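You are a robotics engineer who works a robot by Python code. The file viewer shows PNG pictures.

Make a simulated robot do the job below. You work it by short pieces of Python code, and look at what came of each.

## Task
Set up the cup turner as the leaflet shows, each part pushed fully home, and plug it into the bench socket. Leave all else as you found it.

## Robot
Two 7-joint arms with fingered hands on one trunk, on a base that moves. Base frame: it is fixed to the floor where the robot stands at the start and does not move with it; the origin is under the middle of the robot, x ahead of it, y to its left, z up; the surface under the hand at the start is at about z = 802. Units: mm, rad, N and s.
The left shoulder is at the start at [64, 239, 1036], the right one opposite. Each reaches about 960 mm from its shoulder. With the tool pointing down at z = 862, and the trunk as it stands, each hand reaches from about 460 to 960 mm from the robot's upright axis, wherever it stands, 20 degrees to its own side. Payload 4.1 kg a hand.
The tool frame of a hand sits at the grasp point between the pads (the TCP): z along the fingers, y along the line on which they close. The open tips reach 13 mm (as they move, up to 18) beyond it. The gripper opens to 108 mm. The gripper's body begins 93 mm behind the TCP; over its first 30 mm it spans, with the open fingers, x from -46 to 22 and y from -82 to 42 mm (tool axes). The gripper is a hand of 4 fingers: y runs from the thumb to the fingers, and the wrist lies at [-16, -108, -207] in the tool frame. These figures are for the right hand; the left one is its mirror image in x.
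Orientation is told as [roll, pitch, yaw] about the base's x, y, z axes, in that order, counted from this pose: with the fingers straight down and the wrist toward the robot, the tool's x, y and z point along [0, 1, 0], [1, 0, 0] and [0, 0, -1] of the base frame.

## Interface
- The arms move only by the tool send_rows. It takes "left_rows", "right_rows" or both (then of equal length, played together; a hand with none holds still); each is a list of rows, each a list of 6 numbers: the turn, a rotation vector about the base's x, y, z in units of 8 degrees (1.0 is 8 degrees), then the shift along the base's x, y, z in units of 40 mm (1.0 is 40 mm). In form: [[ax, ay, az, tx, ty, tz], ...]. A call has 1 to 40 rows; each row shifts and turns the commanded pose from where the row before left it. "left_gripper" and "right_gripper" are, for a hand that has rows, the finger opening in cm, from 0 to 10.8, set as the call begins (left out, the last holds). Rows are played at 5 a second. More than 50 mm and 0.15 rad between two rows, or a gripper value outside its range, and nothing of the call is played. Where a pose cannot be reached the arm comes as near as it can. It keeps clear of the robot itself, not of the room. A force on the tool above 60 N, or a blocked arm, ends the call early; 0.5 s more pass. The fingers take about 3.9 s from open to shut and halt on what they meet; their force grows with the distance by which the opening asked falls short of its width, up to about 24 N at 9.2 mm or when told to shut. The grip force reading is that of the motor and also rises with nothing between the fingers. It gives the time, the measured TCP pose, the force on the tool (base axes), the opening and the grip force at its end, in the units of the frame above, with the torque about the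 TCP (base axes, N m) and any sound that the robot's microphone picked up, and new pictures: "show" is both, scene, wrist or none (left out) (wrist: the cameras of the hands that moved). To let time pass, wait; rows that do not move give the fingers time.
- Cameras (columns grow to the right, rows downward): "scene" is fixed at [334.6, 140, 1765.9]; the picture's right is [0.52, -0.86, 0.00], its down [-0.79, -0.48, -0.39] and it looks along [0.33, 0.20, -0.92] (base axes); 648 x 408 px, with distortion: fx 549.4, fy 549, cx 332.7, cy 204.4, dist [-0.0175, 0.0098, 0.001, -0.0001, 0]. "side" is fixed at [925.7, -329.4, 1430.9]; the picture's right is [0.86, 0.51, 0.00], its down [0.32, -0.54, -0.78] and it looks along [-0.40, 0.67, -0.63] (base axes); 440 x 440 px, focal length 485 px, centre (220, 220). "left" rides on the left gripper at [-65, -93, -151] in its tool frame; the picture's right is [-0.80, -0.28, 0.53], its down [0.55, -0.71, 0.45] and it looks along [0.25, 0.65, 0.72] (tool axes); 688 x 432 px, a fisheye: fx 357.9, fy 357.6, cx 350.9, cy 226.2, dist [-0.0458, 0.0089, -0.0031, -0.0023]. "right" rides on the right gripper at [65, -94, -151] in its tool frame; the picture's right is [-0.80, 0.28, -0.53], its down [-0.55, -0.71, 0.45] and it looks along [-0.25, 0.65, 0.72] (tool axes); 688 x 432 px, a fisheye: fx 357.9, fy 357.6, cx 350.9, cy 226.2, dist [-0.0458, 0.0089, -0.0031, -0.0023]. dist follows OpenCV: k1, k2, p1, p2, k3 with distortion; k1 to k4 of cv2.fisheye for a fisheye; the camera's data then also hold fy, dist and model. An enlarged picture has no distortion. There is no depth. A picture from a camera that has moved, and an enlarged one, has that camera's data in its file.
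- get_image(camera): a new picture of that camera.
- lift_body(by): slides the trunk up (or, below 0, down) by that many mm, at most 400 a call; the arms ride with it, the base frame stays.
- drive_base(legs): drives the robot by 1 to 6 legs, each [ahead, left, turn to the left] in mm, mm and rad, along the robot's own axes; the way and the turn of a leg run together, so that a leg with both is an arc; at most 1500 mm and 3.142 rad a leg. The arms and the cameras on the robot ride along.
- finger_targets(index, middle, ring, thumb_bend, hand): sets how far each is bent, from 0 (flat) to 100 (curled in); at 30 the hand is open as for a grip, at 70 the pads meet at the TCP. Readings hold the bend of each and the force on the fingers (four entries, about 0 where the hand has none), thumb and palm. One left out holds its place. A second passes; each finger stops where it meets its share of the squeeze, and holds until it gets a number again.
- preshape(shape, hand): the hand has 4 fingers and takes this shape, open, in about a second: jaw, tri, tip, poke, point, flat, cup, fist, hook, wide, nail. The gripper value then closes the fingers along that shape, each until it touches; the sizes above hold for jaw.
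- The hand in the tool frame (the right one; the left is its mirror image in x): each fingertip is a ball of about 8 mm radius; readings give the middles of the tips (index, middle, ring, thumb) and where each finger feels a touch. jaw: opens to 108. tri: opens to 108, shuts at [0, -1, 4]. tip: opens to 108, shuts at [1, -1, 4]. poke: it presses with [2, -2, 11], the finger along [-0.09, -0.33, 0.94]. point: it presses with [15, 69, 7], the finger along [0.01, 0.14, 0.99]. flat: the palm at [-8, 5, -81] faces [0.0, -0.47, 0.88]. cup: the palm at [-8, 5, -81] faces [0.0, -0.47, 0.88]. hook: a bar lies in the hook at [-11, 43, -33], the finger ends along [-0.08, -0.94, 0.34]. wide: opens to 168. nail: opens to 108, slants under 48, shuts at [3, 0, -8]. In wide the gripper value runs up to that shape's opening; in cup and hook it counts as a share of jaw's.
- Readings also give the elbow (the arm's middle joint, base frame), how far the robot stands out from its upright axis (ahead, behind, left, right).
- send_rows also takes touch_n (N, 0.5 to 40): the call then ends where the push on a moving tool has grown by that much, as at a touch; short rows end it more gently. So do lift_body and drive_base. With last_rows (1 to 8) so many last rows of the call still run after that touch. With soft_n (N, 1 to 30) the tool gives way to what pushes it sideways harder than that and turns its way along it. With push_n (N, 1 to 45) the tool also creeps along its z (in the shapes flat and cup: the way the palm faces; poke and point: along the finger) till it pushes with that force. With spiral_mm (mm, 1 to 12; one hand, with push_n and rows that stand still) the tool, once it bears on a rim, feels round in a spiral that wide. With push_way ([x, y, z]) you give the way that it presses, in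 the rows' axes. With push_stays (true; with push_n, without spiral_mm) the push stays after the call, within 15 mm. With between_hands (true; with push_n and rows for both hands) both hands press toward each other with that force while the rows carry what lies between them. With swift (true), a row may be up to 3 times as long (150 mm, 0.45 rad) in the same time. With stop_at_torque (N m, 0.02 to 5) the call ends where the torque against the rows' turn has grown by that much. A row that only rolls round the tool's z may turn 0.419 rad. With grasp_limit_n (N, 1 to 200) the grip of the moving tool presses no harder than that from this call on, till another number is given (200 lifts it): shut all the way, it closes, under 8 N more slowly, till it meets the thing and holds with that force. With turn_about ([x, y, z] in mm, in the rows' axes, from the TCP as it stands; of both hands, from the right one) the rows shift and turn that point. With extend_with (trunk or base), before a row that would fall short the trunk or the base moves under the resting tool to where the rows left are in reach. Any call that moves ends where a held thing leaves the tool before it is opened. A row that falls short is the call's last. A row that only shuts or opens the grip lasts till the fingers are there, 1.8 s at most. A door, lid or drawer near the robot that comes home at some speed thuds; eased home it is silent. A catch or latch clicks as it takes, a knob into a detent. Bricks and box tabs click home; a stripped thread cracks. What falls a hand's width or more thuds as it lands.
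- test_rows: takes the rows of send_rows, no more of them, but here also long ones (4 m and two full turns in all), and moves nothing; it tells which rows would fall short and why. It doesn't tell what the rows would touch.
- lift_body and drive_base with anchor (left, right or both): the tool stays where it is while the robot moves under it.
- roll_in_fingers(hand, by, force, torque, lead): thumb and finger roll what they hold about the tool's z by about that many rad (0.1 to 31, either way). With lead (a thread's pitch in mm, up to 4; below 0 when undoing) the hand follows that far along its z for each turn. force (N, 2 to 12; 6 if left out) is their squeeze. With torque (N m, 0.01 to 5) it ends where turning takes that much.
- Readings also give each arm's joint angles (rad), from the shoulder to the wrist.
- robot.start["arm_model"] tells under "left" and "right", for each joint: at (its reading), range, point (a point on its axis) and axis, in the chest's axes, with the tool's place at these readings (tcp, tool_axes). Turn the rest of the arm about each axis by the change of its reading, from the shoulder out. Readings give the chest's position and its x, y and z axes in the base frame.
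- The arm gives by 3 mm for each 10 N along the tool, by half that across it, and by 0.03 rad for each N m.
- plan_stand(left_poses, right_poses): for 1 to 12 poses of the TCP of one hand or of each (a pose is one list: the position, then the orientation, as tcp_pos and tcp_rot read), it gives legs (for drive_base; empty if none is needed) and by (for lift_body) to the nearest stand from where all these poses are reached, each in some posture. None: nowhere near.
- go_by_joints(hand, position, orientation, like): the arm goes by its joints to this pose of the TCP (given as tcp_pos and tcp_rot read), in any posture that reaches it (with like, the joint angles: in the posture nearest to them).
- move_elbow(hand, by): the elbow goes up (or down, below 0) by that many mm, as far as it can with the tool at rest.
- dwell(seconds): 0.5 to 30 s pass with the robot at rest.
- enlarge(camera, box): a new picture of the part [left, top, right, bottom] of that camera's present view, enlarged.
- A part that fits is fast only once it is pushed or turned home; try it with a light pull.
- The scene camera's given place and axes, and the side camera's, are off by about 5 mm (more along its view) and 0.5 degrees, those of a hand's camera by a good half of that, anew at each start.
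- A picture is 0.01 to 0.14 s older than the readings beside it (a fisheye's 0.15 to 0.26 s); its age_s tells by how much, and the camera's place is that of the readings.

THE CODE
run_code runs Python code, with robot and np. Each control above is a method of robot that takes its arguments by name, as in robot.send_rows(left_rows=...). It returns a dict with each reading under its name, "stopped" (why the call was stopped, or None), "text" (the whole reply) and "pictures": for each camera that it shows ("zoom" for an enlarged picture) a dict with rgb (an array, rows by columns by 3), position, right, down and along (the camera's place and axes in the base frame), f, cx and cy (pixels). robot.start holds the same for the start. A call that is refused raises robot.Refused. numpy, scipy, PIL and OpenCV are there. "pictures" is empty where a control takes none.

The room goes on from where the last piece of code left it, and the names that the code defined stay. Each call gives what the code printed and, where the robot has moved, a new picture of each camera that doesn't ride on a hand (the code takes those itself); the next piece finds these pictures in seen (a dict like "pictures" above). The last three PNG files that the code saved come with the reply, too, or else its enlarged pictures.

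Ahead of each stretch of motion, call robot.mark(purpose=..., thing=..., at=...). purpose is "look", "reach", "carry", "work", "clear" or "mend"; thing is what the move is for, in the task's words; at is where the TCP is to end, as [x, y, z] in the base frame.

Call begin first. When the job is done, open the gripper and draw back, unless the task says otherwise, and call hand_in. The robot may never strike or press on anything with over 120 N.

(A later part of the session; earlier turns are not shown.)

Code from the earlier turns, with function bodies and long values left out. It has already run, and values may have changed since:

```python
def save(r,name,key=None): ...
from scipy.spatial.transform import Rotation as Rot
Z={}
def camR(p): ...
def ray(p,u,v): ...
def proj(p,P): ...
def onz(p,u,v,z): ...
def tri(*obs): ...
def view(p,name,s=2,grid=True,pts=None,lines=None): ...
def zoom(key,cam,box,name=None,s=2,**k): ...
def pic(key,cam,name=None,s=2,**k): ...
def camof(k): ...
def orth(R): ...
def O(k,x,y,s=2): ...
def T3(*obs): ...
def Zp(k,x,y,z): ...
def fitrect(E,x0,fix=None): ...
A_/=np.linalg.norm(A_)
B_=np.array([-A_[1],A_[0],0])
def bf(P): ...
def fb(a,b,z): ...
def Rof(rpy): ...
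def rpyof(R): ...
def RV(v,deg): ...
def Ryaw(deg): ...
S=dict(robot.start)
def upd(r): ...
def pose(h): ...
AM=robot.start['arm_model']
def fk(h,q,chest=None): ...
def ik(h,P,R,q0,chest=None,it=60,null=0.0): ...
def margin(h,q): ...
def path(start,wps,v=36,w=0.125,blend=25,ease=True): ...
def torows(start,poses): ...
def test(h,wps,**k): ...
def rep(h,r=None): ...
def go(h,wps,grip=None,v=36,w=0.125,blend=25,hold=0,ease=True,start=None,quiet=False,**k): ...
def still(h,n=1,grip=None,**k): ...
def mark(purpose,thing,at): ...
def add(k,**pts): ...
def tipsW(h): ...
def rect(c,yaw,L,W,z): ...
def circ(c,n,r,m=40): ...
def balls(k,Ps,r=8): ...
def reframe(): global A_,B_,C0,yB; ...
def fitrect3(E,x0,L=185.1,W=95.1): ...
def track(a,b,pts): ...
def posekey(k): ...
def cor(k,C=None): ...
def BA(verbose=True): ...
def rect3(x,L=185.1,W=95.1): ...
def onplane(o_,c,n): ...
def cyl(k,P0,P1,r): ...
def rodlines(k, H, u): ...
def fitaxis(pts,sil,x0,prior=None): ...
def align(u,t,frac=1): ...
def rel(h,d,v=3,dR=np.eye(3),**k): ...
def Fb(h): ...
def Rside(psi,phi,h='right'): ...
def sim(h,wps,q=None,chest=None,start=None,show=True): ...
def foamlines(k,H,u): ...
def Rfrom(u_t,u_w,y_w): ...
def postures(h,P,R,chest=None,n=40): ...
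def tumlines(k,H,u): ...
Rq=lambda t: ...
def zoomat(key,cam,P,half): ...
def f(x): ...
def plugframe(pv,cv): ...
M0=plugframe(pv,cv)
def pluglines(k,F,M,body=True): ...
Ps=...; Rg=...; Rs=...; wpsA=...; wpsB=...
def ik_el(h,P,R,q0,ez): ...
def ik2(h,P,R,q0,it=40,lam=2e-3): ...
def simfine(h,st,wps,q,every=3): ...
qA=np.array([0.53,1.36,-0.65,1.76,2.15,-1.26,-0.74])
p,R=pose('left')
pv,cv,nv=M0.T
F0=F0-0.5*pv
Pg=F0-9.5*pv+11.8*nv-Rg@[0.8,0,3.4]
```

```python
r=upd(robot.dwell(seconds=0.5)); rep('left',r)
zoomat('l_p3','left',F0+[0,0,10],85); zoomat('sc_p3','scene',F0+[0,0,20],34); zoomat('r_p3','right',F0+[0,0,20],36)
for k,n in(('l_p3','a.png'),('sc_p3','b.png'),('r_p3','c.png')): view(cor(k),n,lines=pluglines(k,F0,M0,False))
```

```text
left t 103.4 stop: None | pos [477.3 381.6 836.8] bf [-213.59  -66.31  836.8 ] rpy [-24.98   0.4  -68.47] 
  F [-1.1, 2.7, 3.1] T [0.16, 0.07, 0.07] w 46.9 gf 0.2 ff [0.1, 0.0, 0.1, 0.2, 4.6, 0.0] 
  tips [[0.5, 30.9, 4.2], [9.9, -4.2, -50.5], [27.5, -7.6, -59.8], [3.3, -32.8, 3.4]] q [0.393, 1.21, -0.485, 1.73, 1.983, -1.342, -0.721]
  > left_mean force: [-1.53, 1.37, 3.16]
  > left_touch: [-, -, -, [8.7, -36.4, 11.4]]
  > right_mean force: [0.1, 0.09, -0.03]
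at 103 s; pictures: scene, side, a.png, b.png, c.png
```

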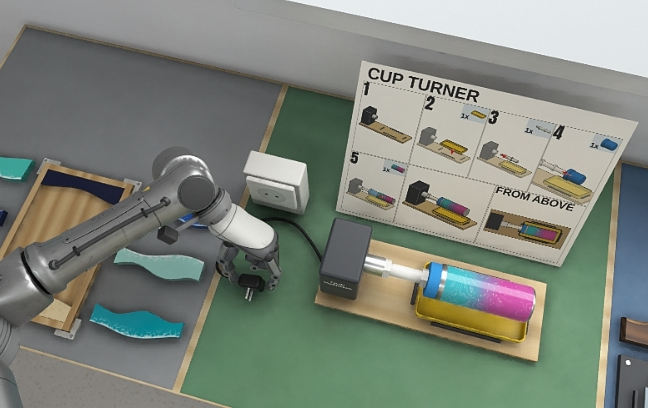

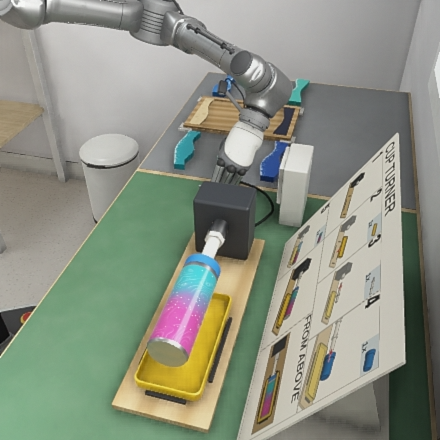

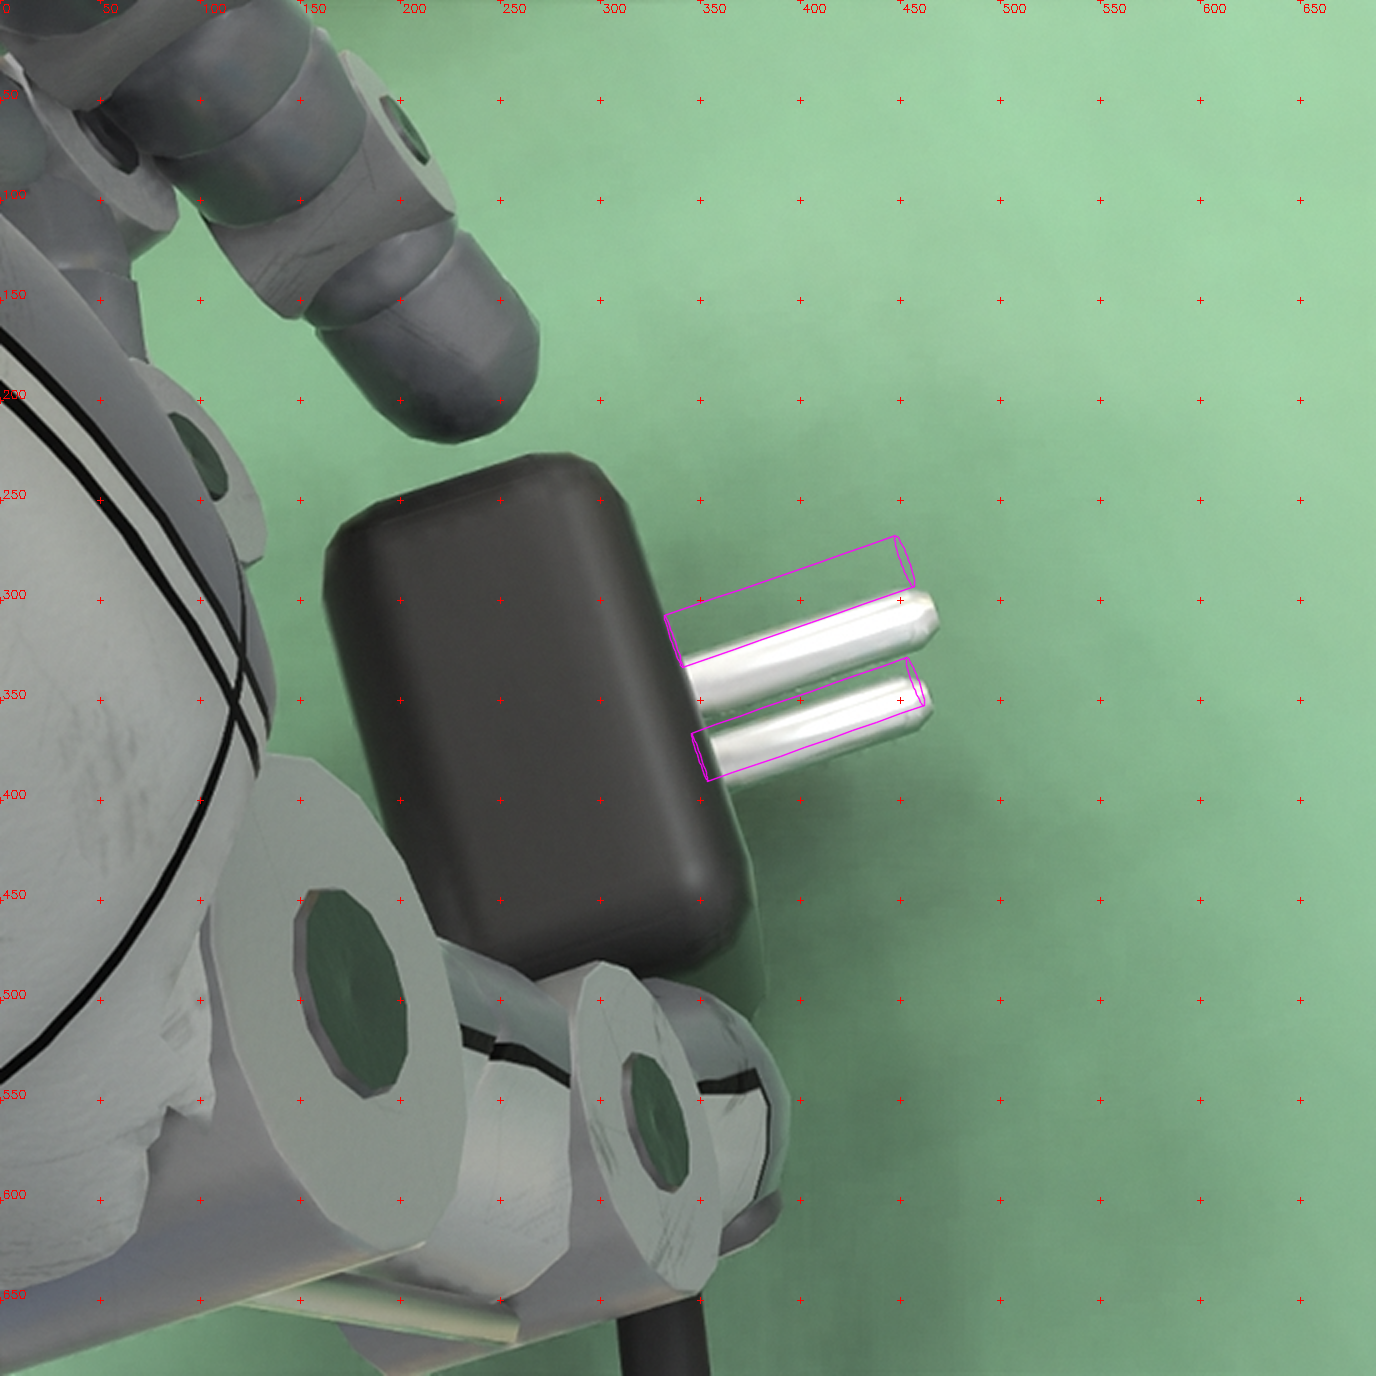

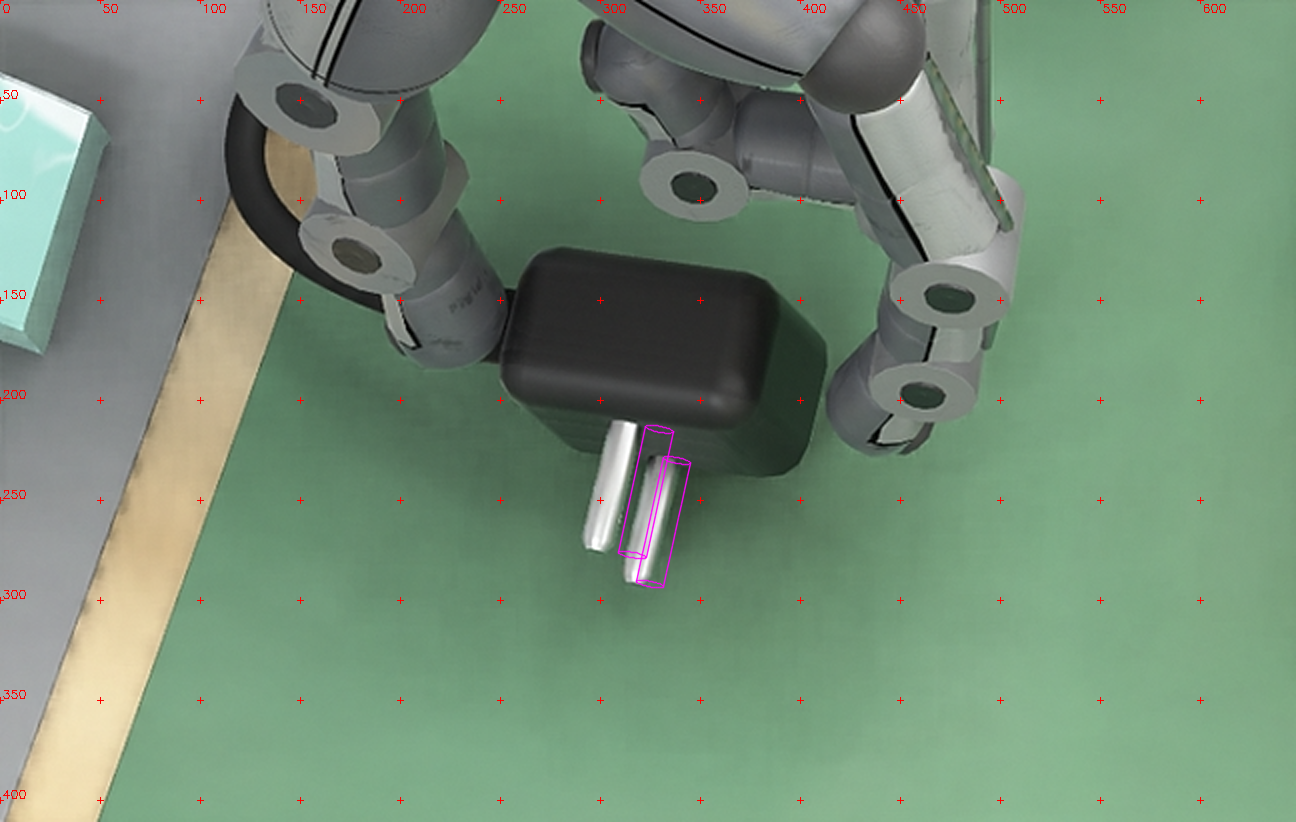

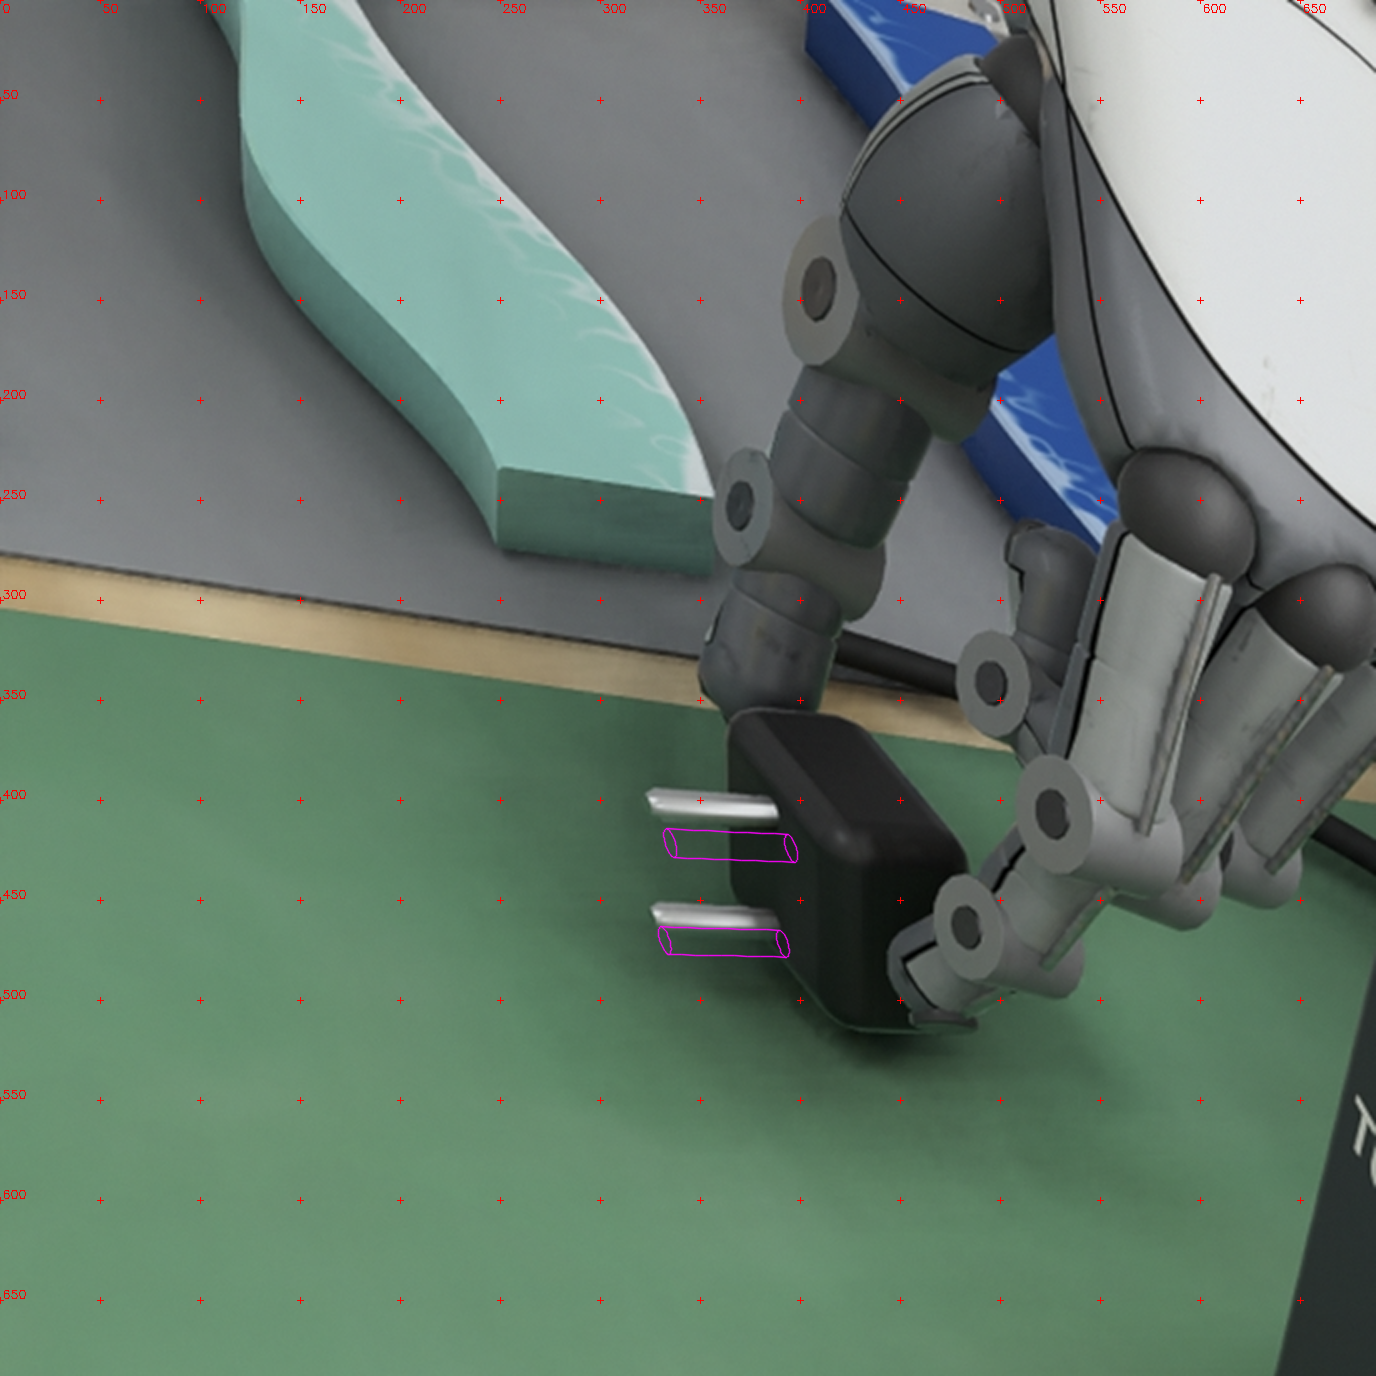

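```python
th=35; zt=-np.cos(np.radians(th))*nv+np.sin(np.radians(th))*pv
Rg=np.array([np.cross(-cv,zt),-cv,zt]).T
ti,tt=np.array([0.4,24,4.2]),np.array([2.1,-25,3.4])
Rg=align(Rg@((ti-tt)/np.linalg.norm(ti-tt)),-cv)@Rg; tm=(ti+tt)/2
Pg=F0-8.3*pv+11.5*nv-Rg@tm
p,R=pose('left')
mark('reach','plug',Pg)
r=go('left',[(p+[0,0,3],R),(Pg+[0,0,4],Rg)],grip=4.1,v=5,w=.06,blend=2,hold=1)
print((tipsW('left')-F0)@M0)
zoomat('l_p4','left',F0+[0,0,10],85); zoomat('sc_p4','scene',F0+[0,0,20],34); zoomat('r_p4','right',F0+[0,0,20],30)
for k,n in(('l_p4','a.png'),('sc_p4','b.png'),('r_p4','c.png')): view(cor(k),n,lines=pluglines(k,F0,M0)+balls(k,tipsW('left')[[0,3]],7))
```

```text
left t 105.1 stop: None | pos [475.2 379.8 837. ] bf [-212.42  -68.82  837.  ] rpy [-34.89   0.   -66.29] 
  F [0.0, 0.0, 0.9] T [0.02, 0.03, -0.02] w 41.8 gf 0.9 ff [0.5, 0.0, 0.0, 0.1, 0.6, 0.1] 
  tips [[-1.3, 26.9, 4.4], [9.6, -3.6, -54.8], [27.7, -7.1, -63.3], [2.4, -28.0, 2.8]] q [0.443, 1.157, -0.506, 1.588, 2.077, -1.459, -0.681]
  > left_touch: [[0.2, 20.1, 3.9], -, -, [4.5, -24.0, 6.8]]
  > left joints allow a turn about the tool's z of: [2.094, -4.189]
[[ -5.98 -27.65  14.98]
 [-47.66   4.37  57.3 ]
 [-67.23   8.58  53.92]
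 [ -7.95  27.36  14.17]]
at 105 s; pictures: scene, side, a.png, b.png, c.png
```

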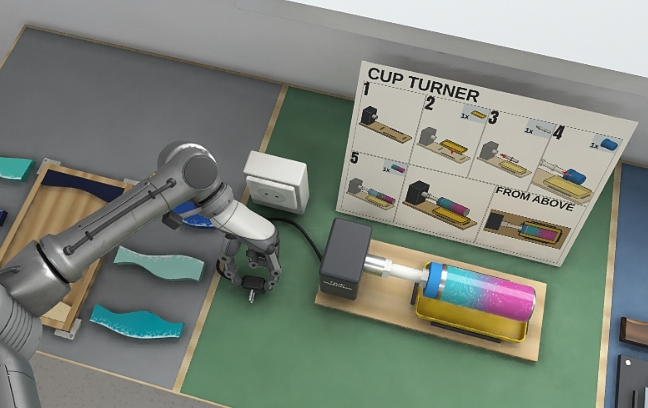

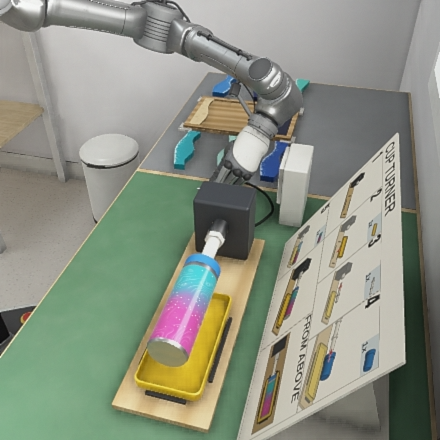

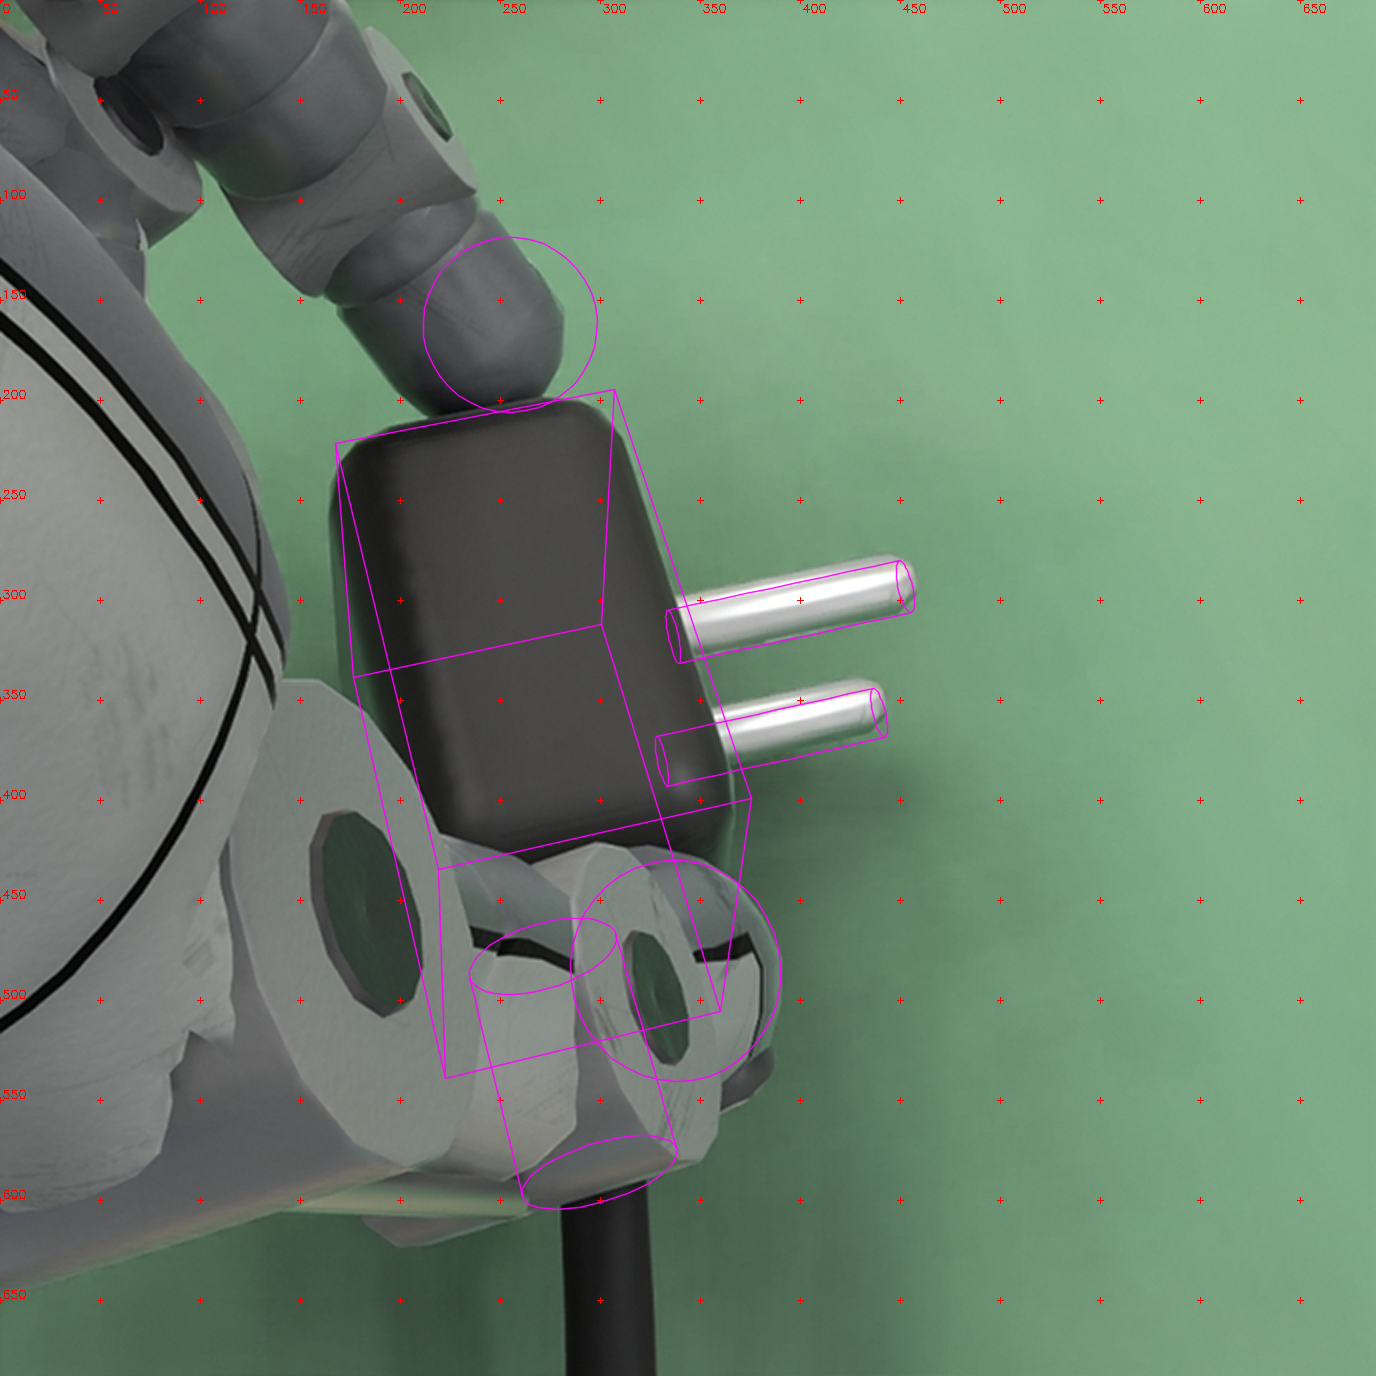

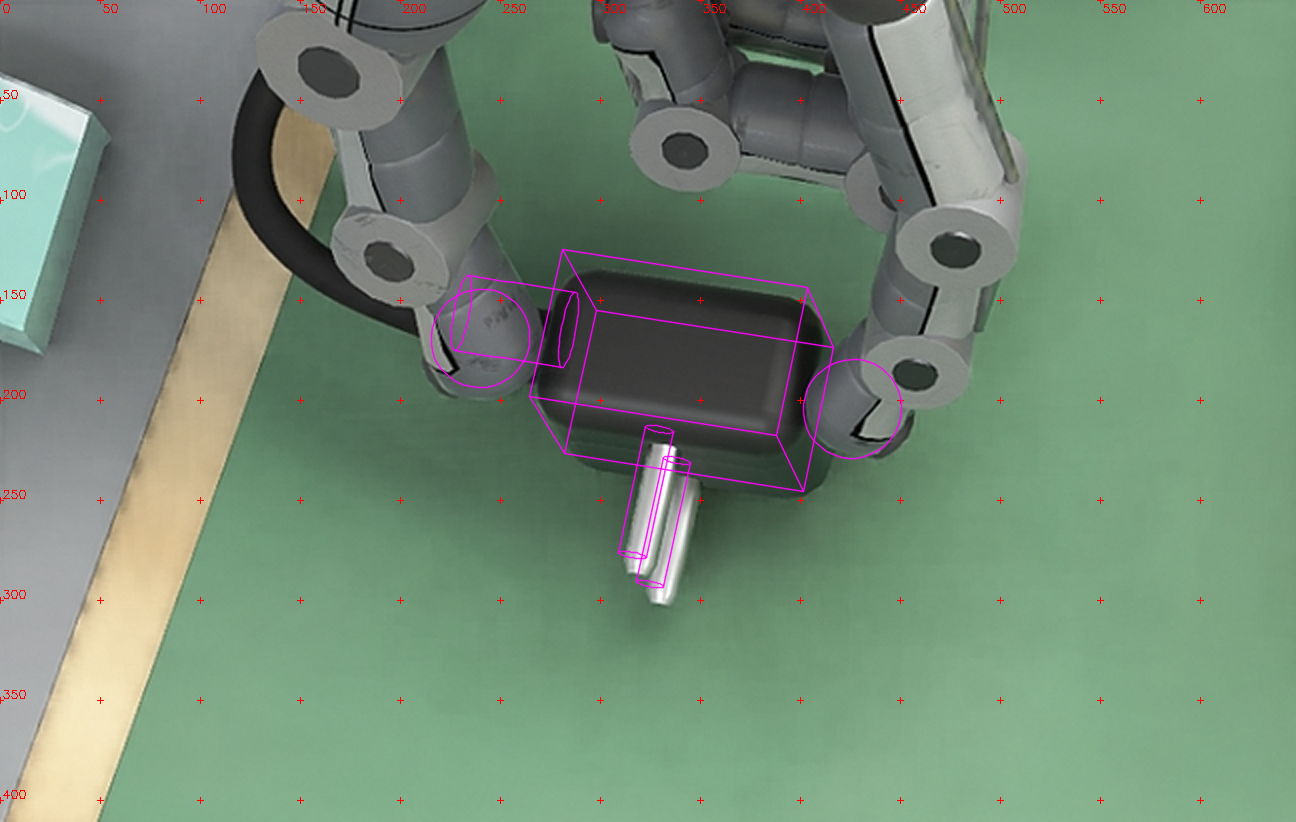

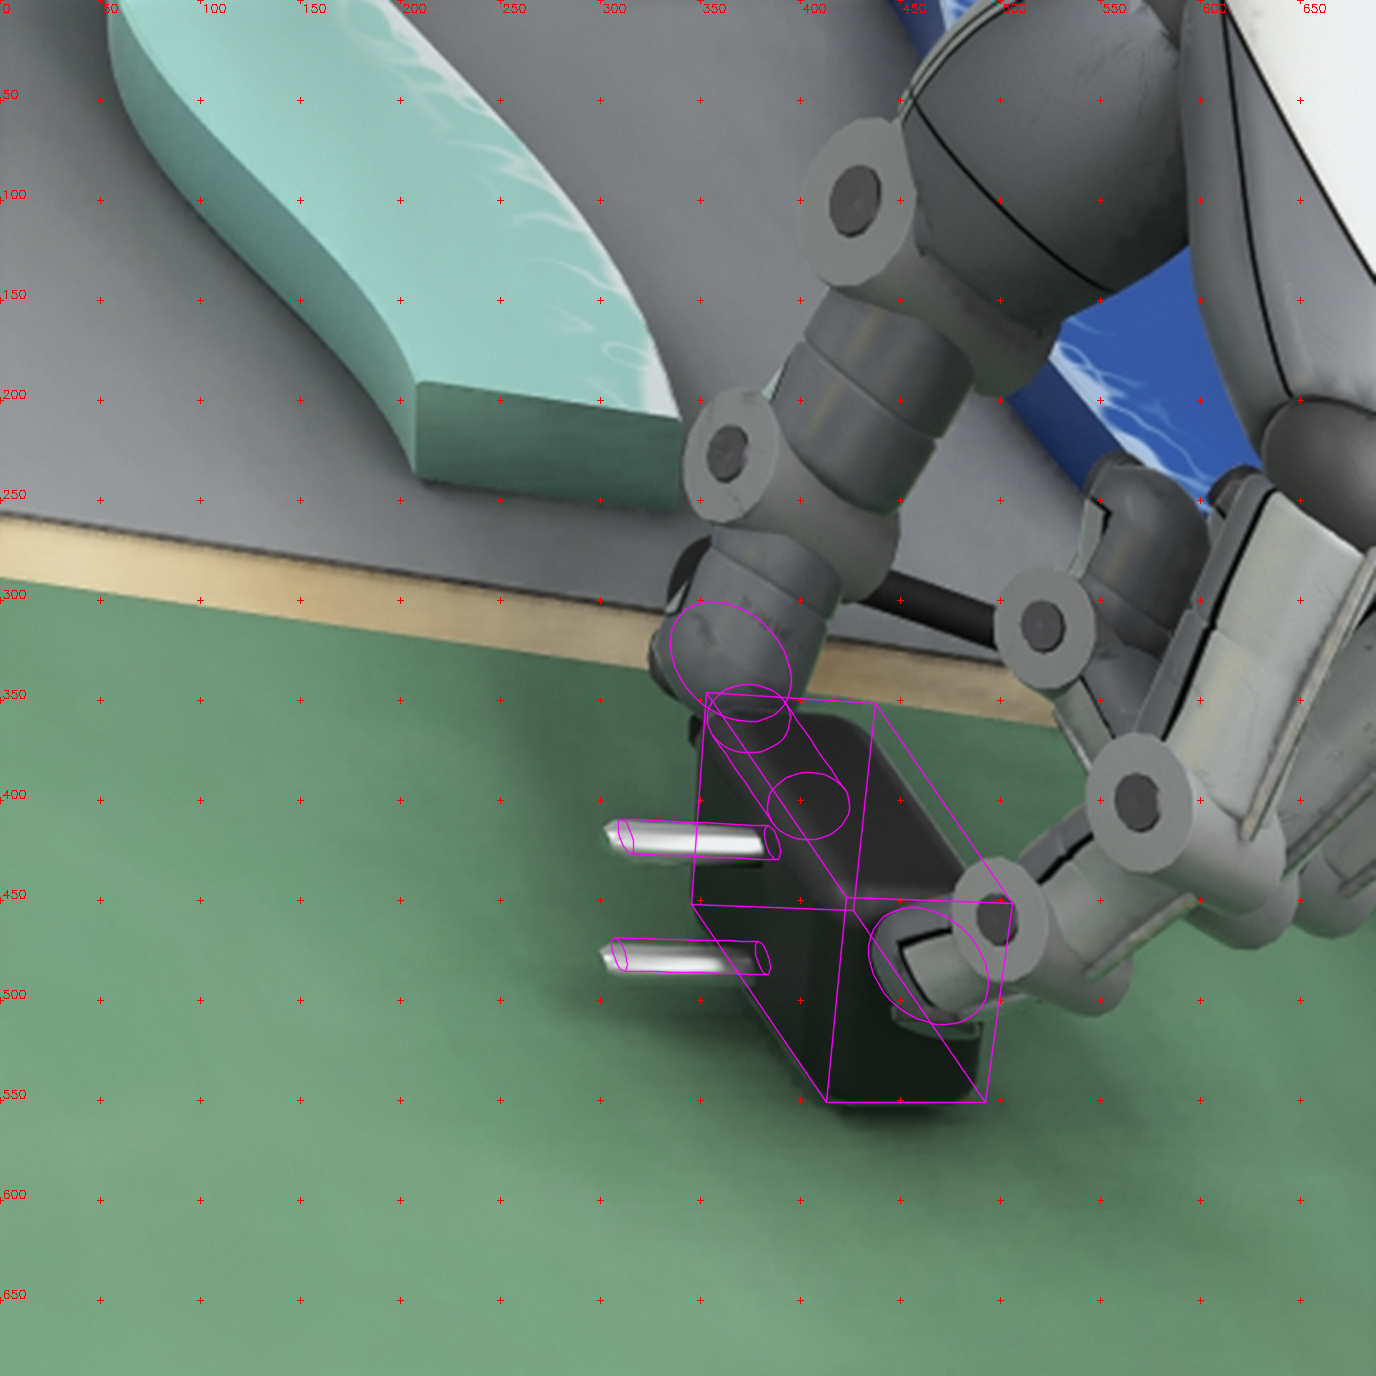

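```python
p,R=pose('left'); Pg=p+1.6*pv-2.5*nv-0.7*cv
mark('reach','plug',Pg)
rows=[[0.]*6]+torows((p,R),[(p+1.2*pv-0.5*nv,R),(Pg,R)])+[[0.]*6]*2
r=upd(robot.send_rows(left_rows=rows,left_gripper=4.5)); rep('left',r)
F1=F0+1.7*pv-1.0*cv
print((tipsW('left')-F1)@M0)
zoomat('l_p5','left',F0+[0,0,10],85); zoomat('sc_p5','scene',F0+[0,0,20],34); zoomat('r_p5','right',F0+[0,0,20],30)
for k,n in(('l_p5','a.png'),('sc_p5','b.png'),('r_p5','c.png')): view(cor(k),n,lines=pluglines(k,F1,M0,False))
```

```text
left t 106.7 stop: None | pos [475.  379.2 835.8] bf [-211.9   -69.17  835.8 ] rpy [-34.89   0.   -66.29] 
  F [-0.4, 0.2, 0.4] T [0.0, 0.03, 0.03] w 44.5 gf 0.2 ff [0.0, 0.1, 0.0, 0.0, 0.8, 0.0] 
  tips [[-0.4, 29.8, 5.3], [9.4, -2.7, -50.8], [26.8, -6.2, -60.8], [3.4, -30.9, 3.0]] q [0.44, 1.155, -0.508, 1.593, 2.073, -1.456, -0.681]
  > left_mean force: [-0.31, -0.57, 0.35]
  > left_touch: [-, -, -, [9.1, -31.7, 10.3]]
  > right_mean force: [0.27, -0.18, -0.38]
  > left joints allow a turn about the tool's z of: [2.094, -4.189]
[[ -7.6  -30.02  12.52]
 [-46.54   3.9   52.93]
 [-66.39   8.12  51.18]
 [ -9.85  30.8   12.24]]
at 107 s; pictures: scene, side, a.png, b.png, c.png
```

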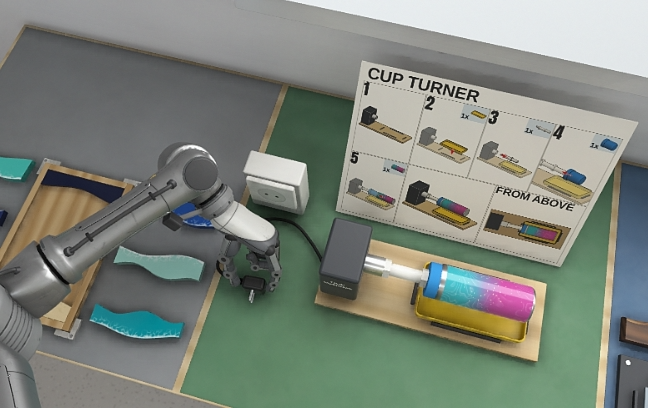

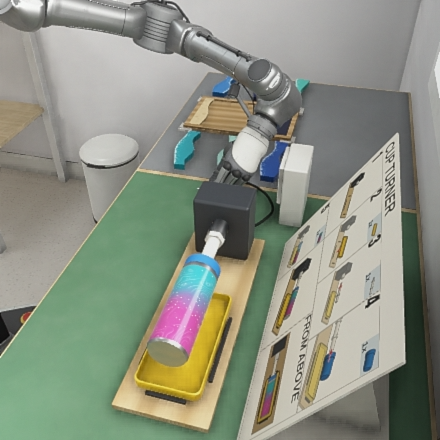

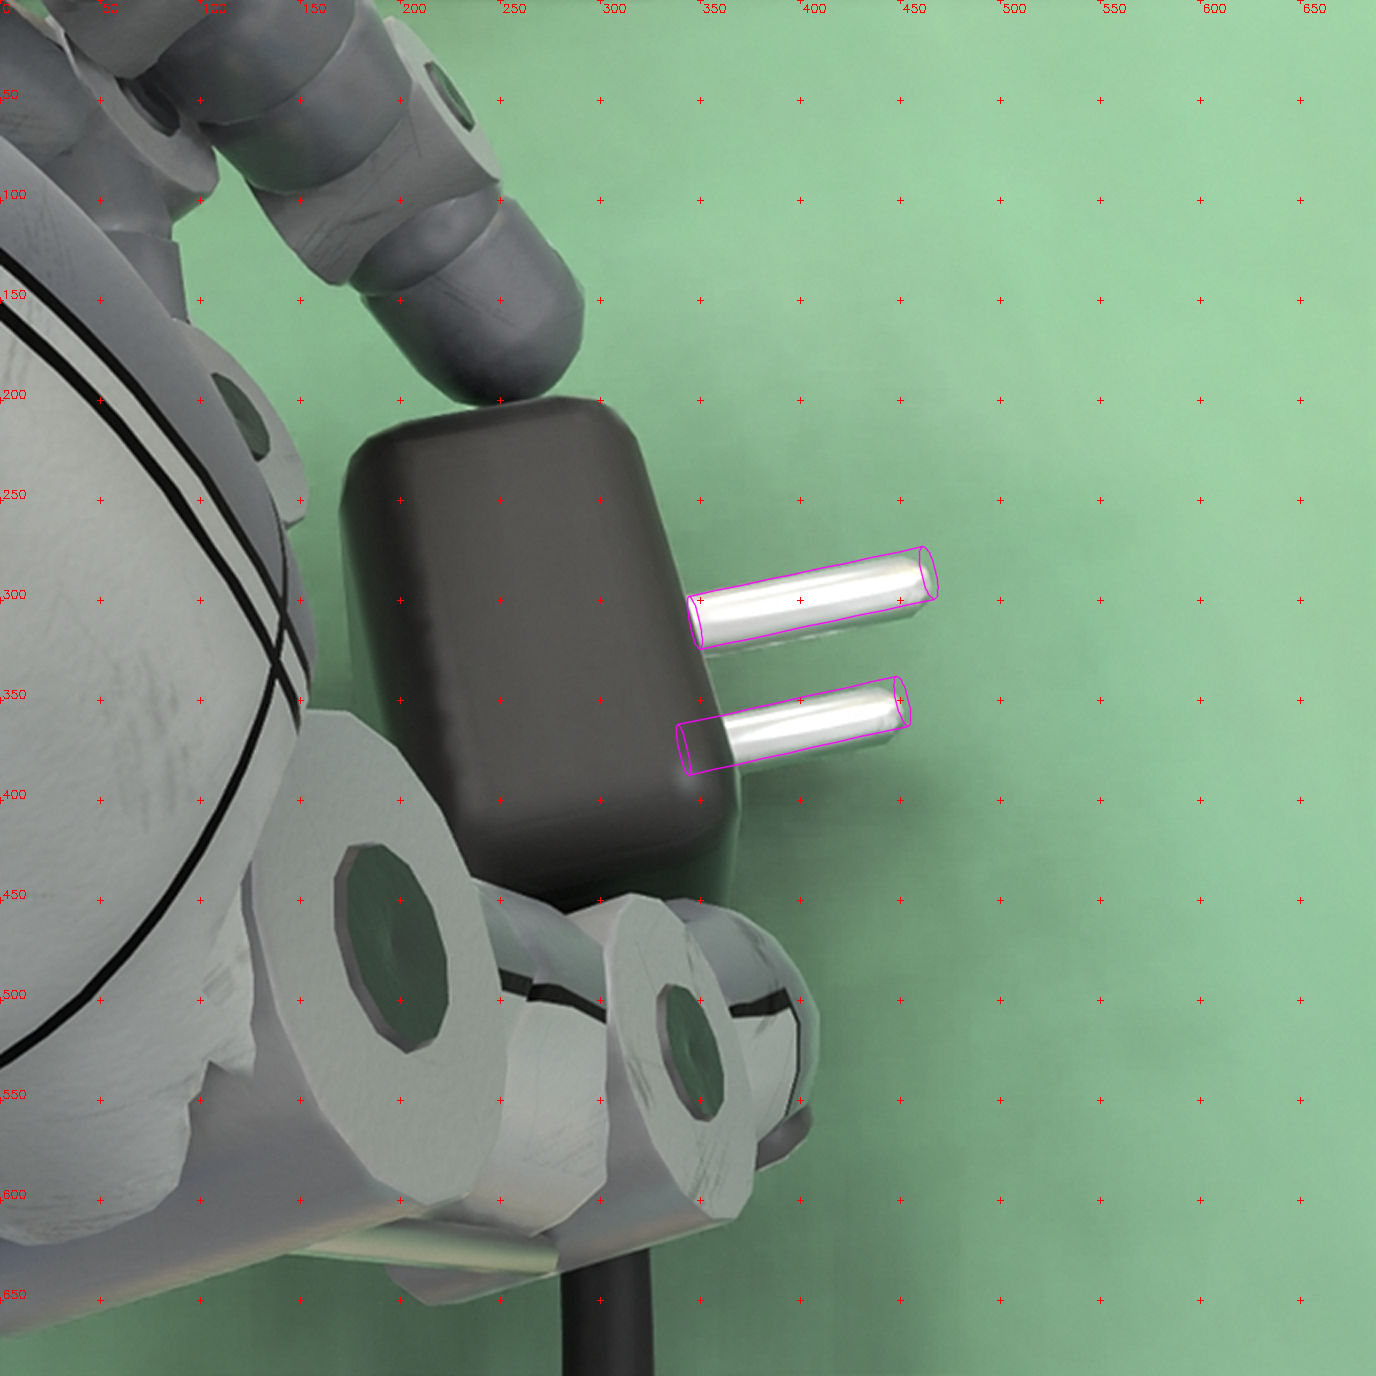

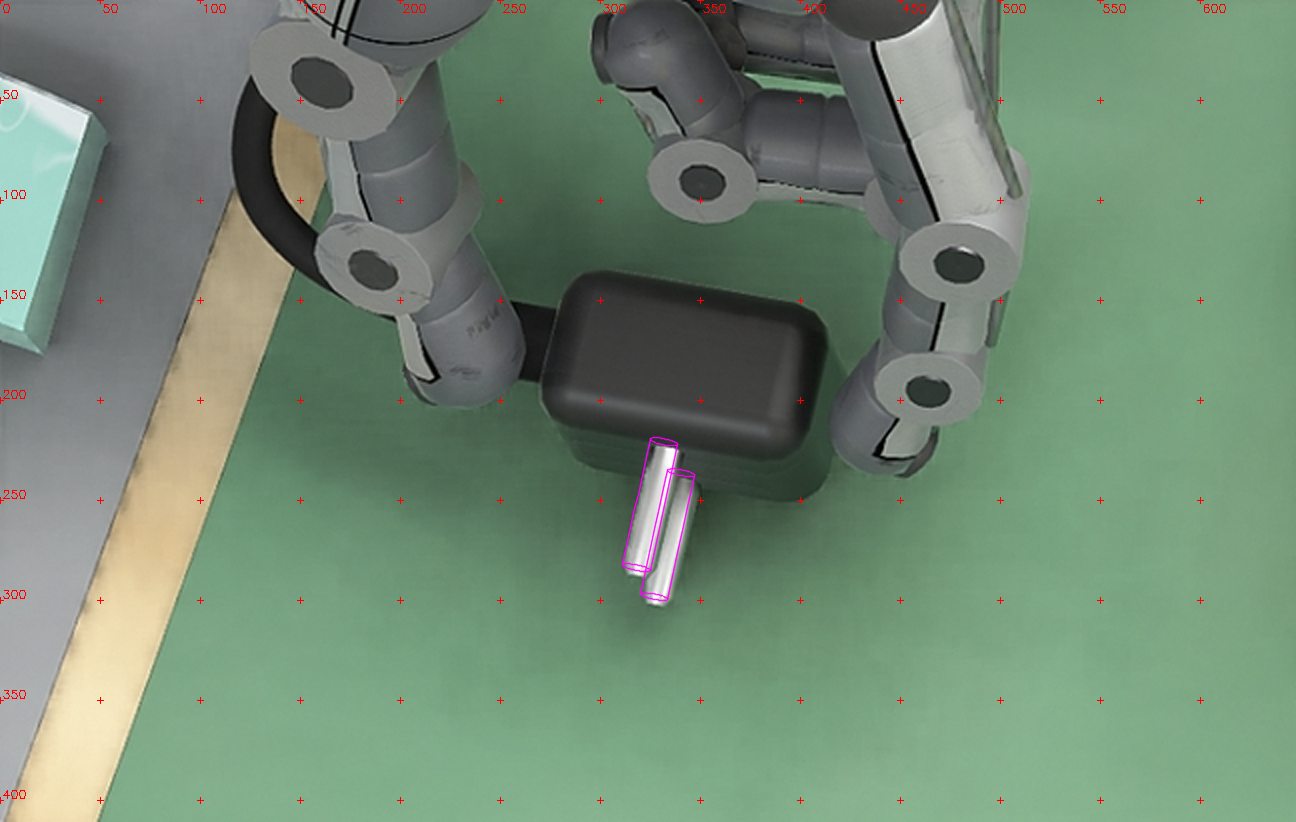

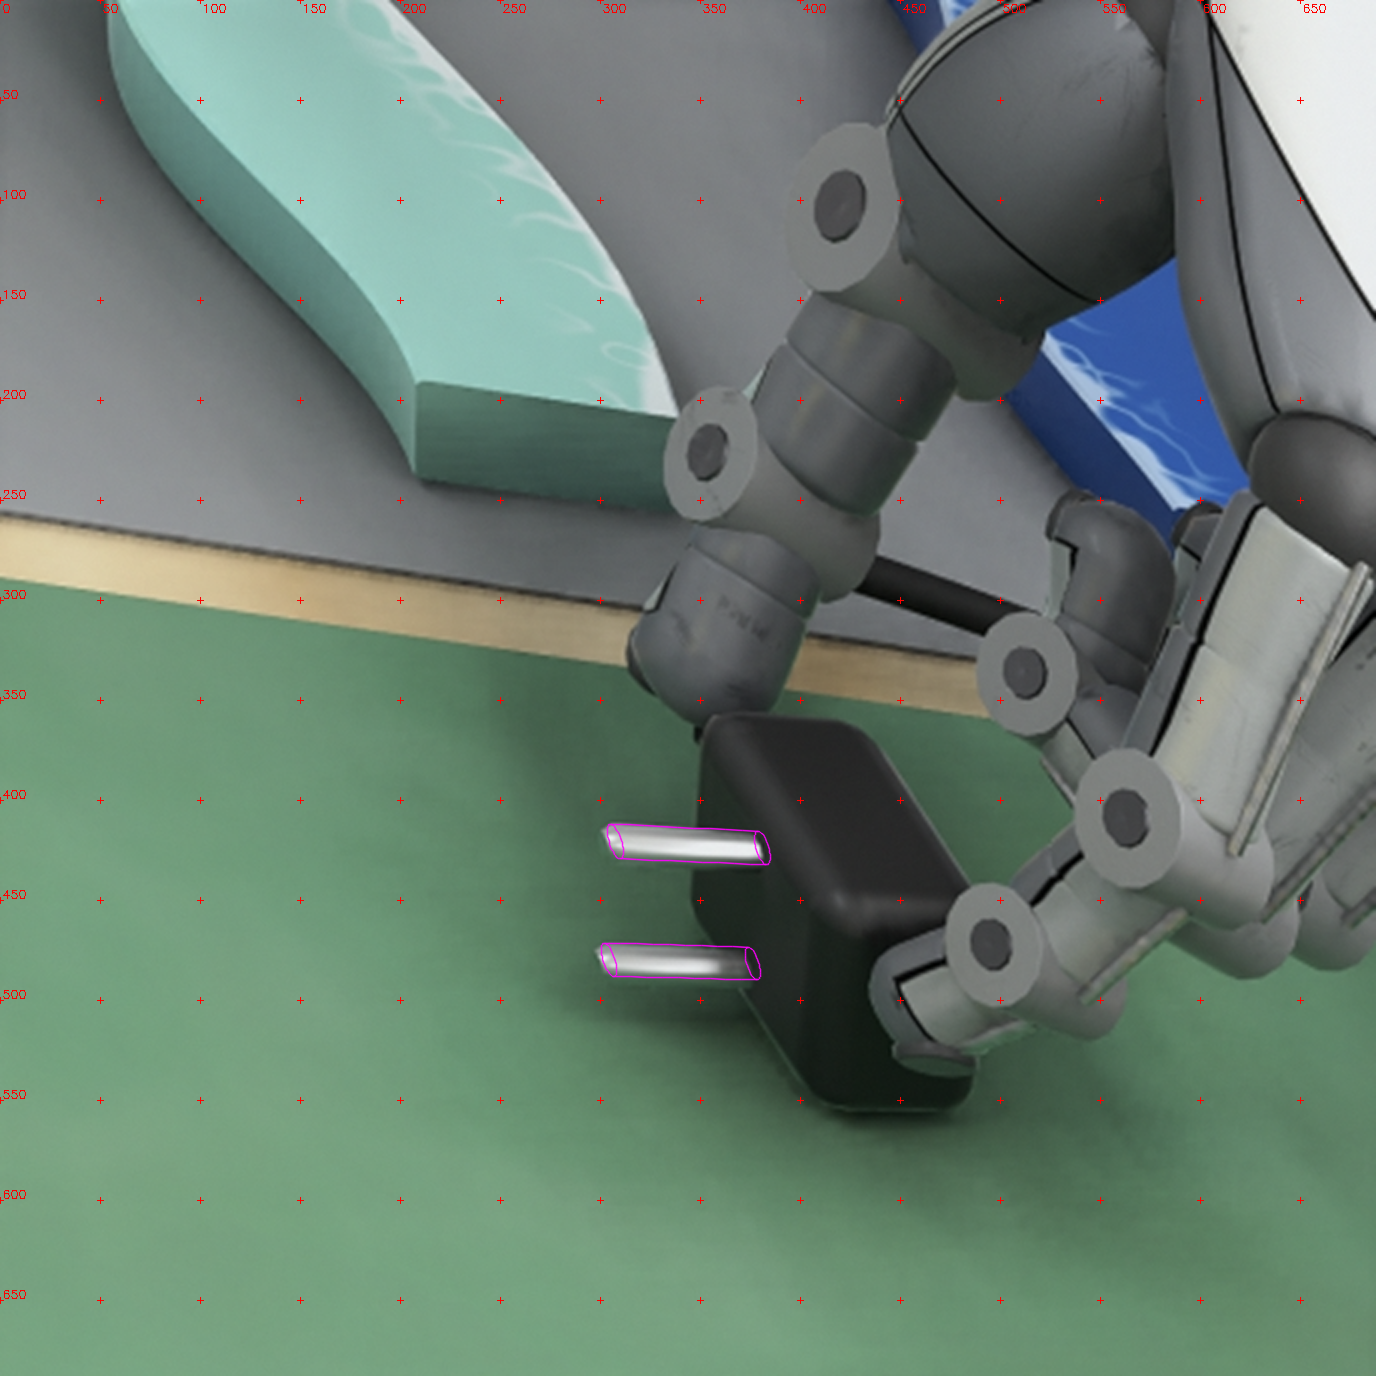

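```python
still('left',2,grip=0,grasp_limit_n=14)
print((tipsW('left')-F1)@M0)
zoomat('l_p6','left',F0+[0,0,10],85); zoomat('sc_p6','scene',F0+[0,0,20],34); zoomat('r_p6','right',F0+[0,0,20],30)
for k,n in(('l_p6','a.png'),('sc_p6','b.png'),('r_p6','c.png')): view(cor(k),n,lines=pluglines(k,F1,M0,False))
```

```text
left t 108.2 stop: None | pos [475.1 379.2 835.6] bf [-211.87  -69.07  835.6 ] rpy [-34.89   0.   -66.29] 
  F [0.5, 0.4, 0.9] T [-0.02, 0.0, -0.03] w 34.6 gf 14.3 ff [12.9, 0.0, 0.1, 0.0, 12.8, 0.1] 
  tips [[0.5, 24.2, 4.0], [9.2, -4.1, -59.1], [26.9, -7.0, -67.8], [1.6, -25.7, 3.3]] q [0.44, 1.155, -0.508, 1.592, 2.073, -1.456, -0.682]
  > left_mean force: [0.0, -0.14, 0.29]
  > left_touch: [[1.2, 18.9, 3.9], -, -, [1.9, -21.6, 3.1]]
  > right_mean force: [0.13, 0.0, 0.26]
  > left joints allow a turn about the tool's z of: [2.094, -4.189]
[[ -8.98 -24.41  12.87]
 [-51.16   5.43  59.65]
 [-70.54   9.03  56.66]
 [ -8.48  25.5   12.82]]
at 108 s; pictures: scene, side, a.png, b.png, c.png
```

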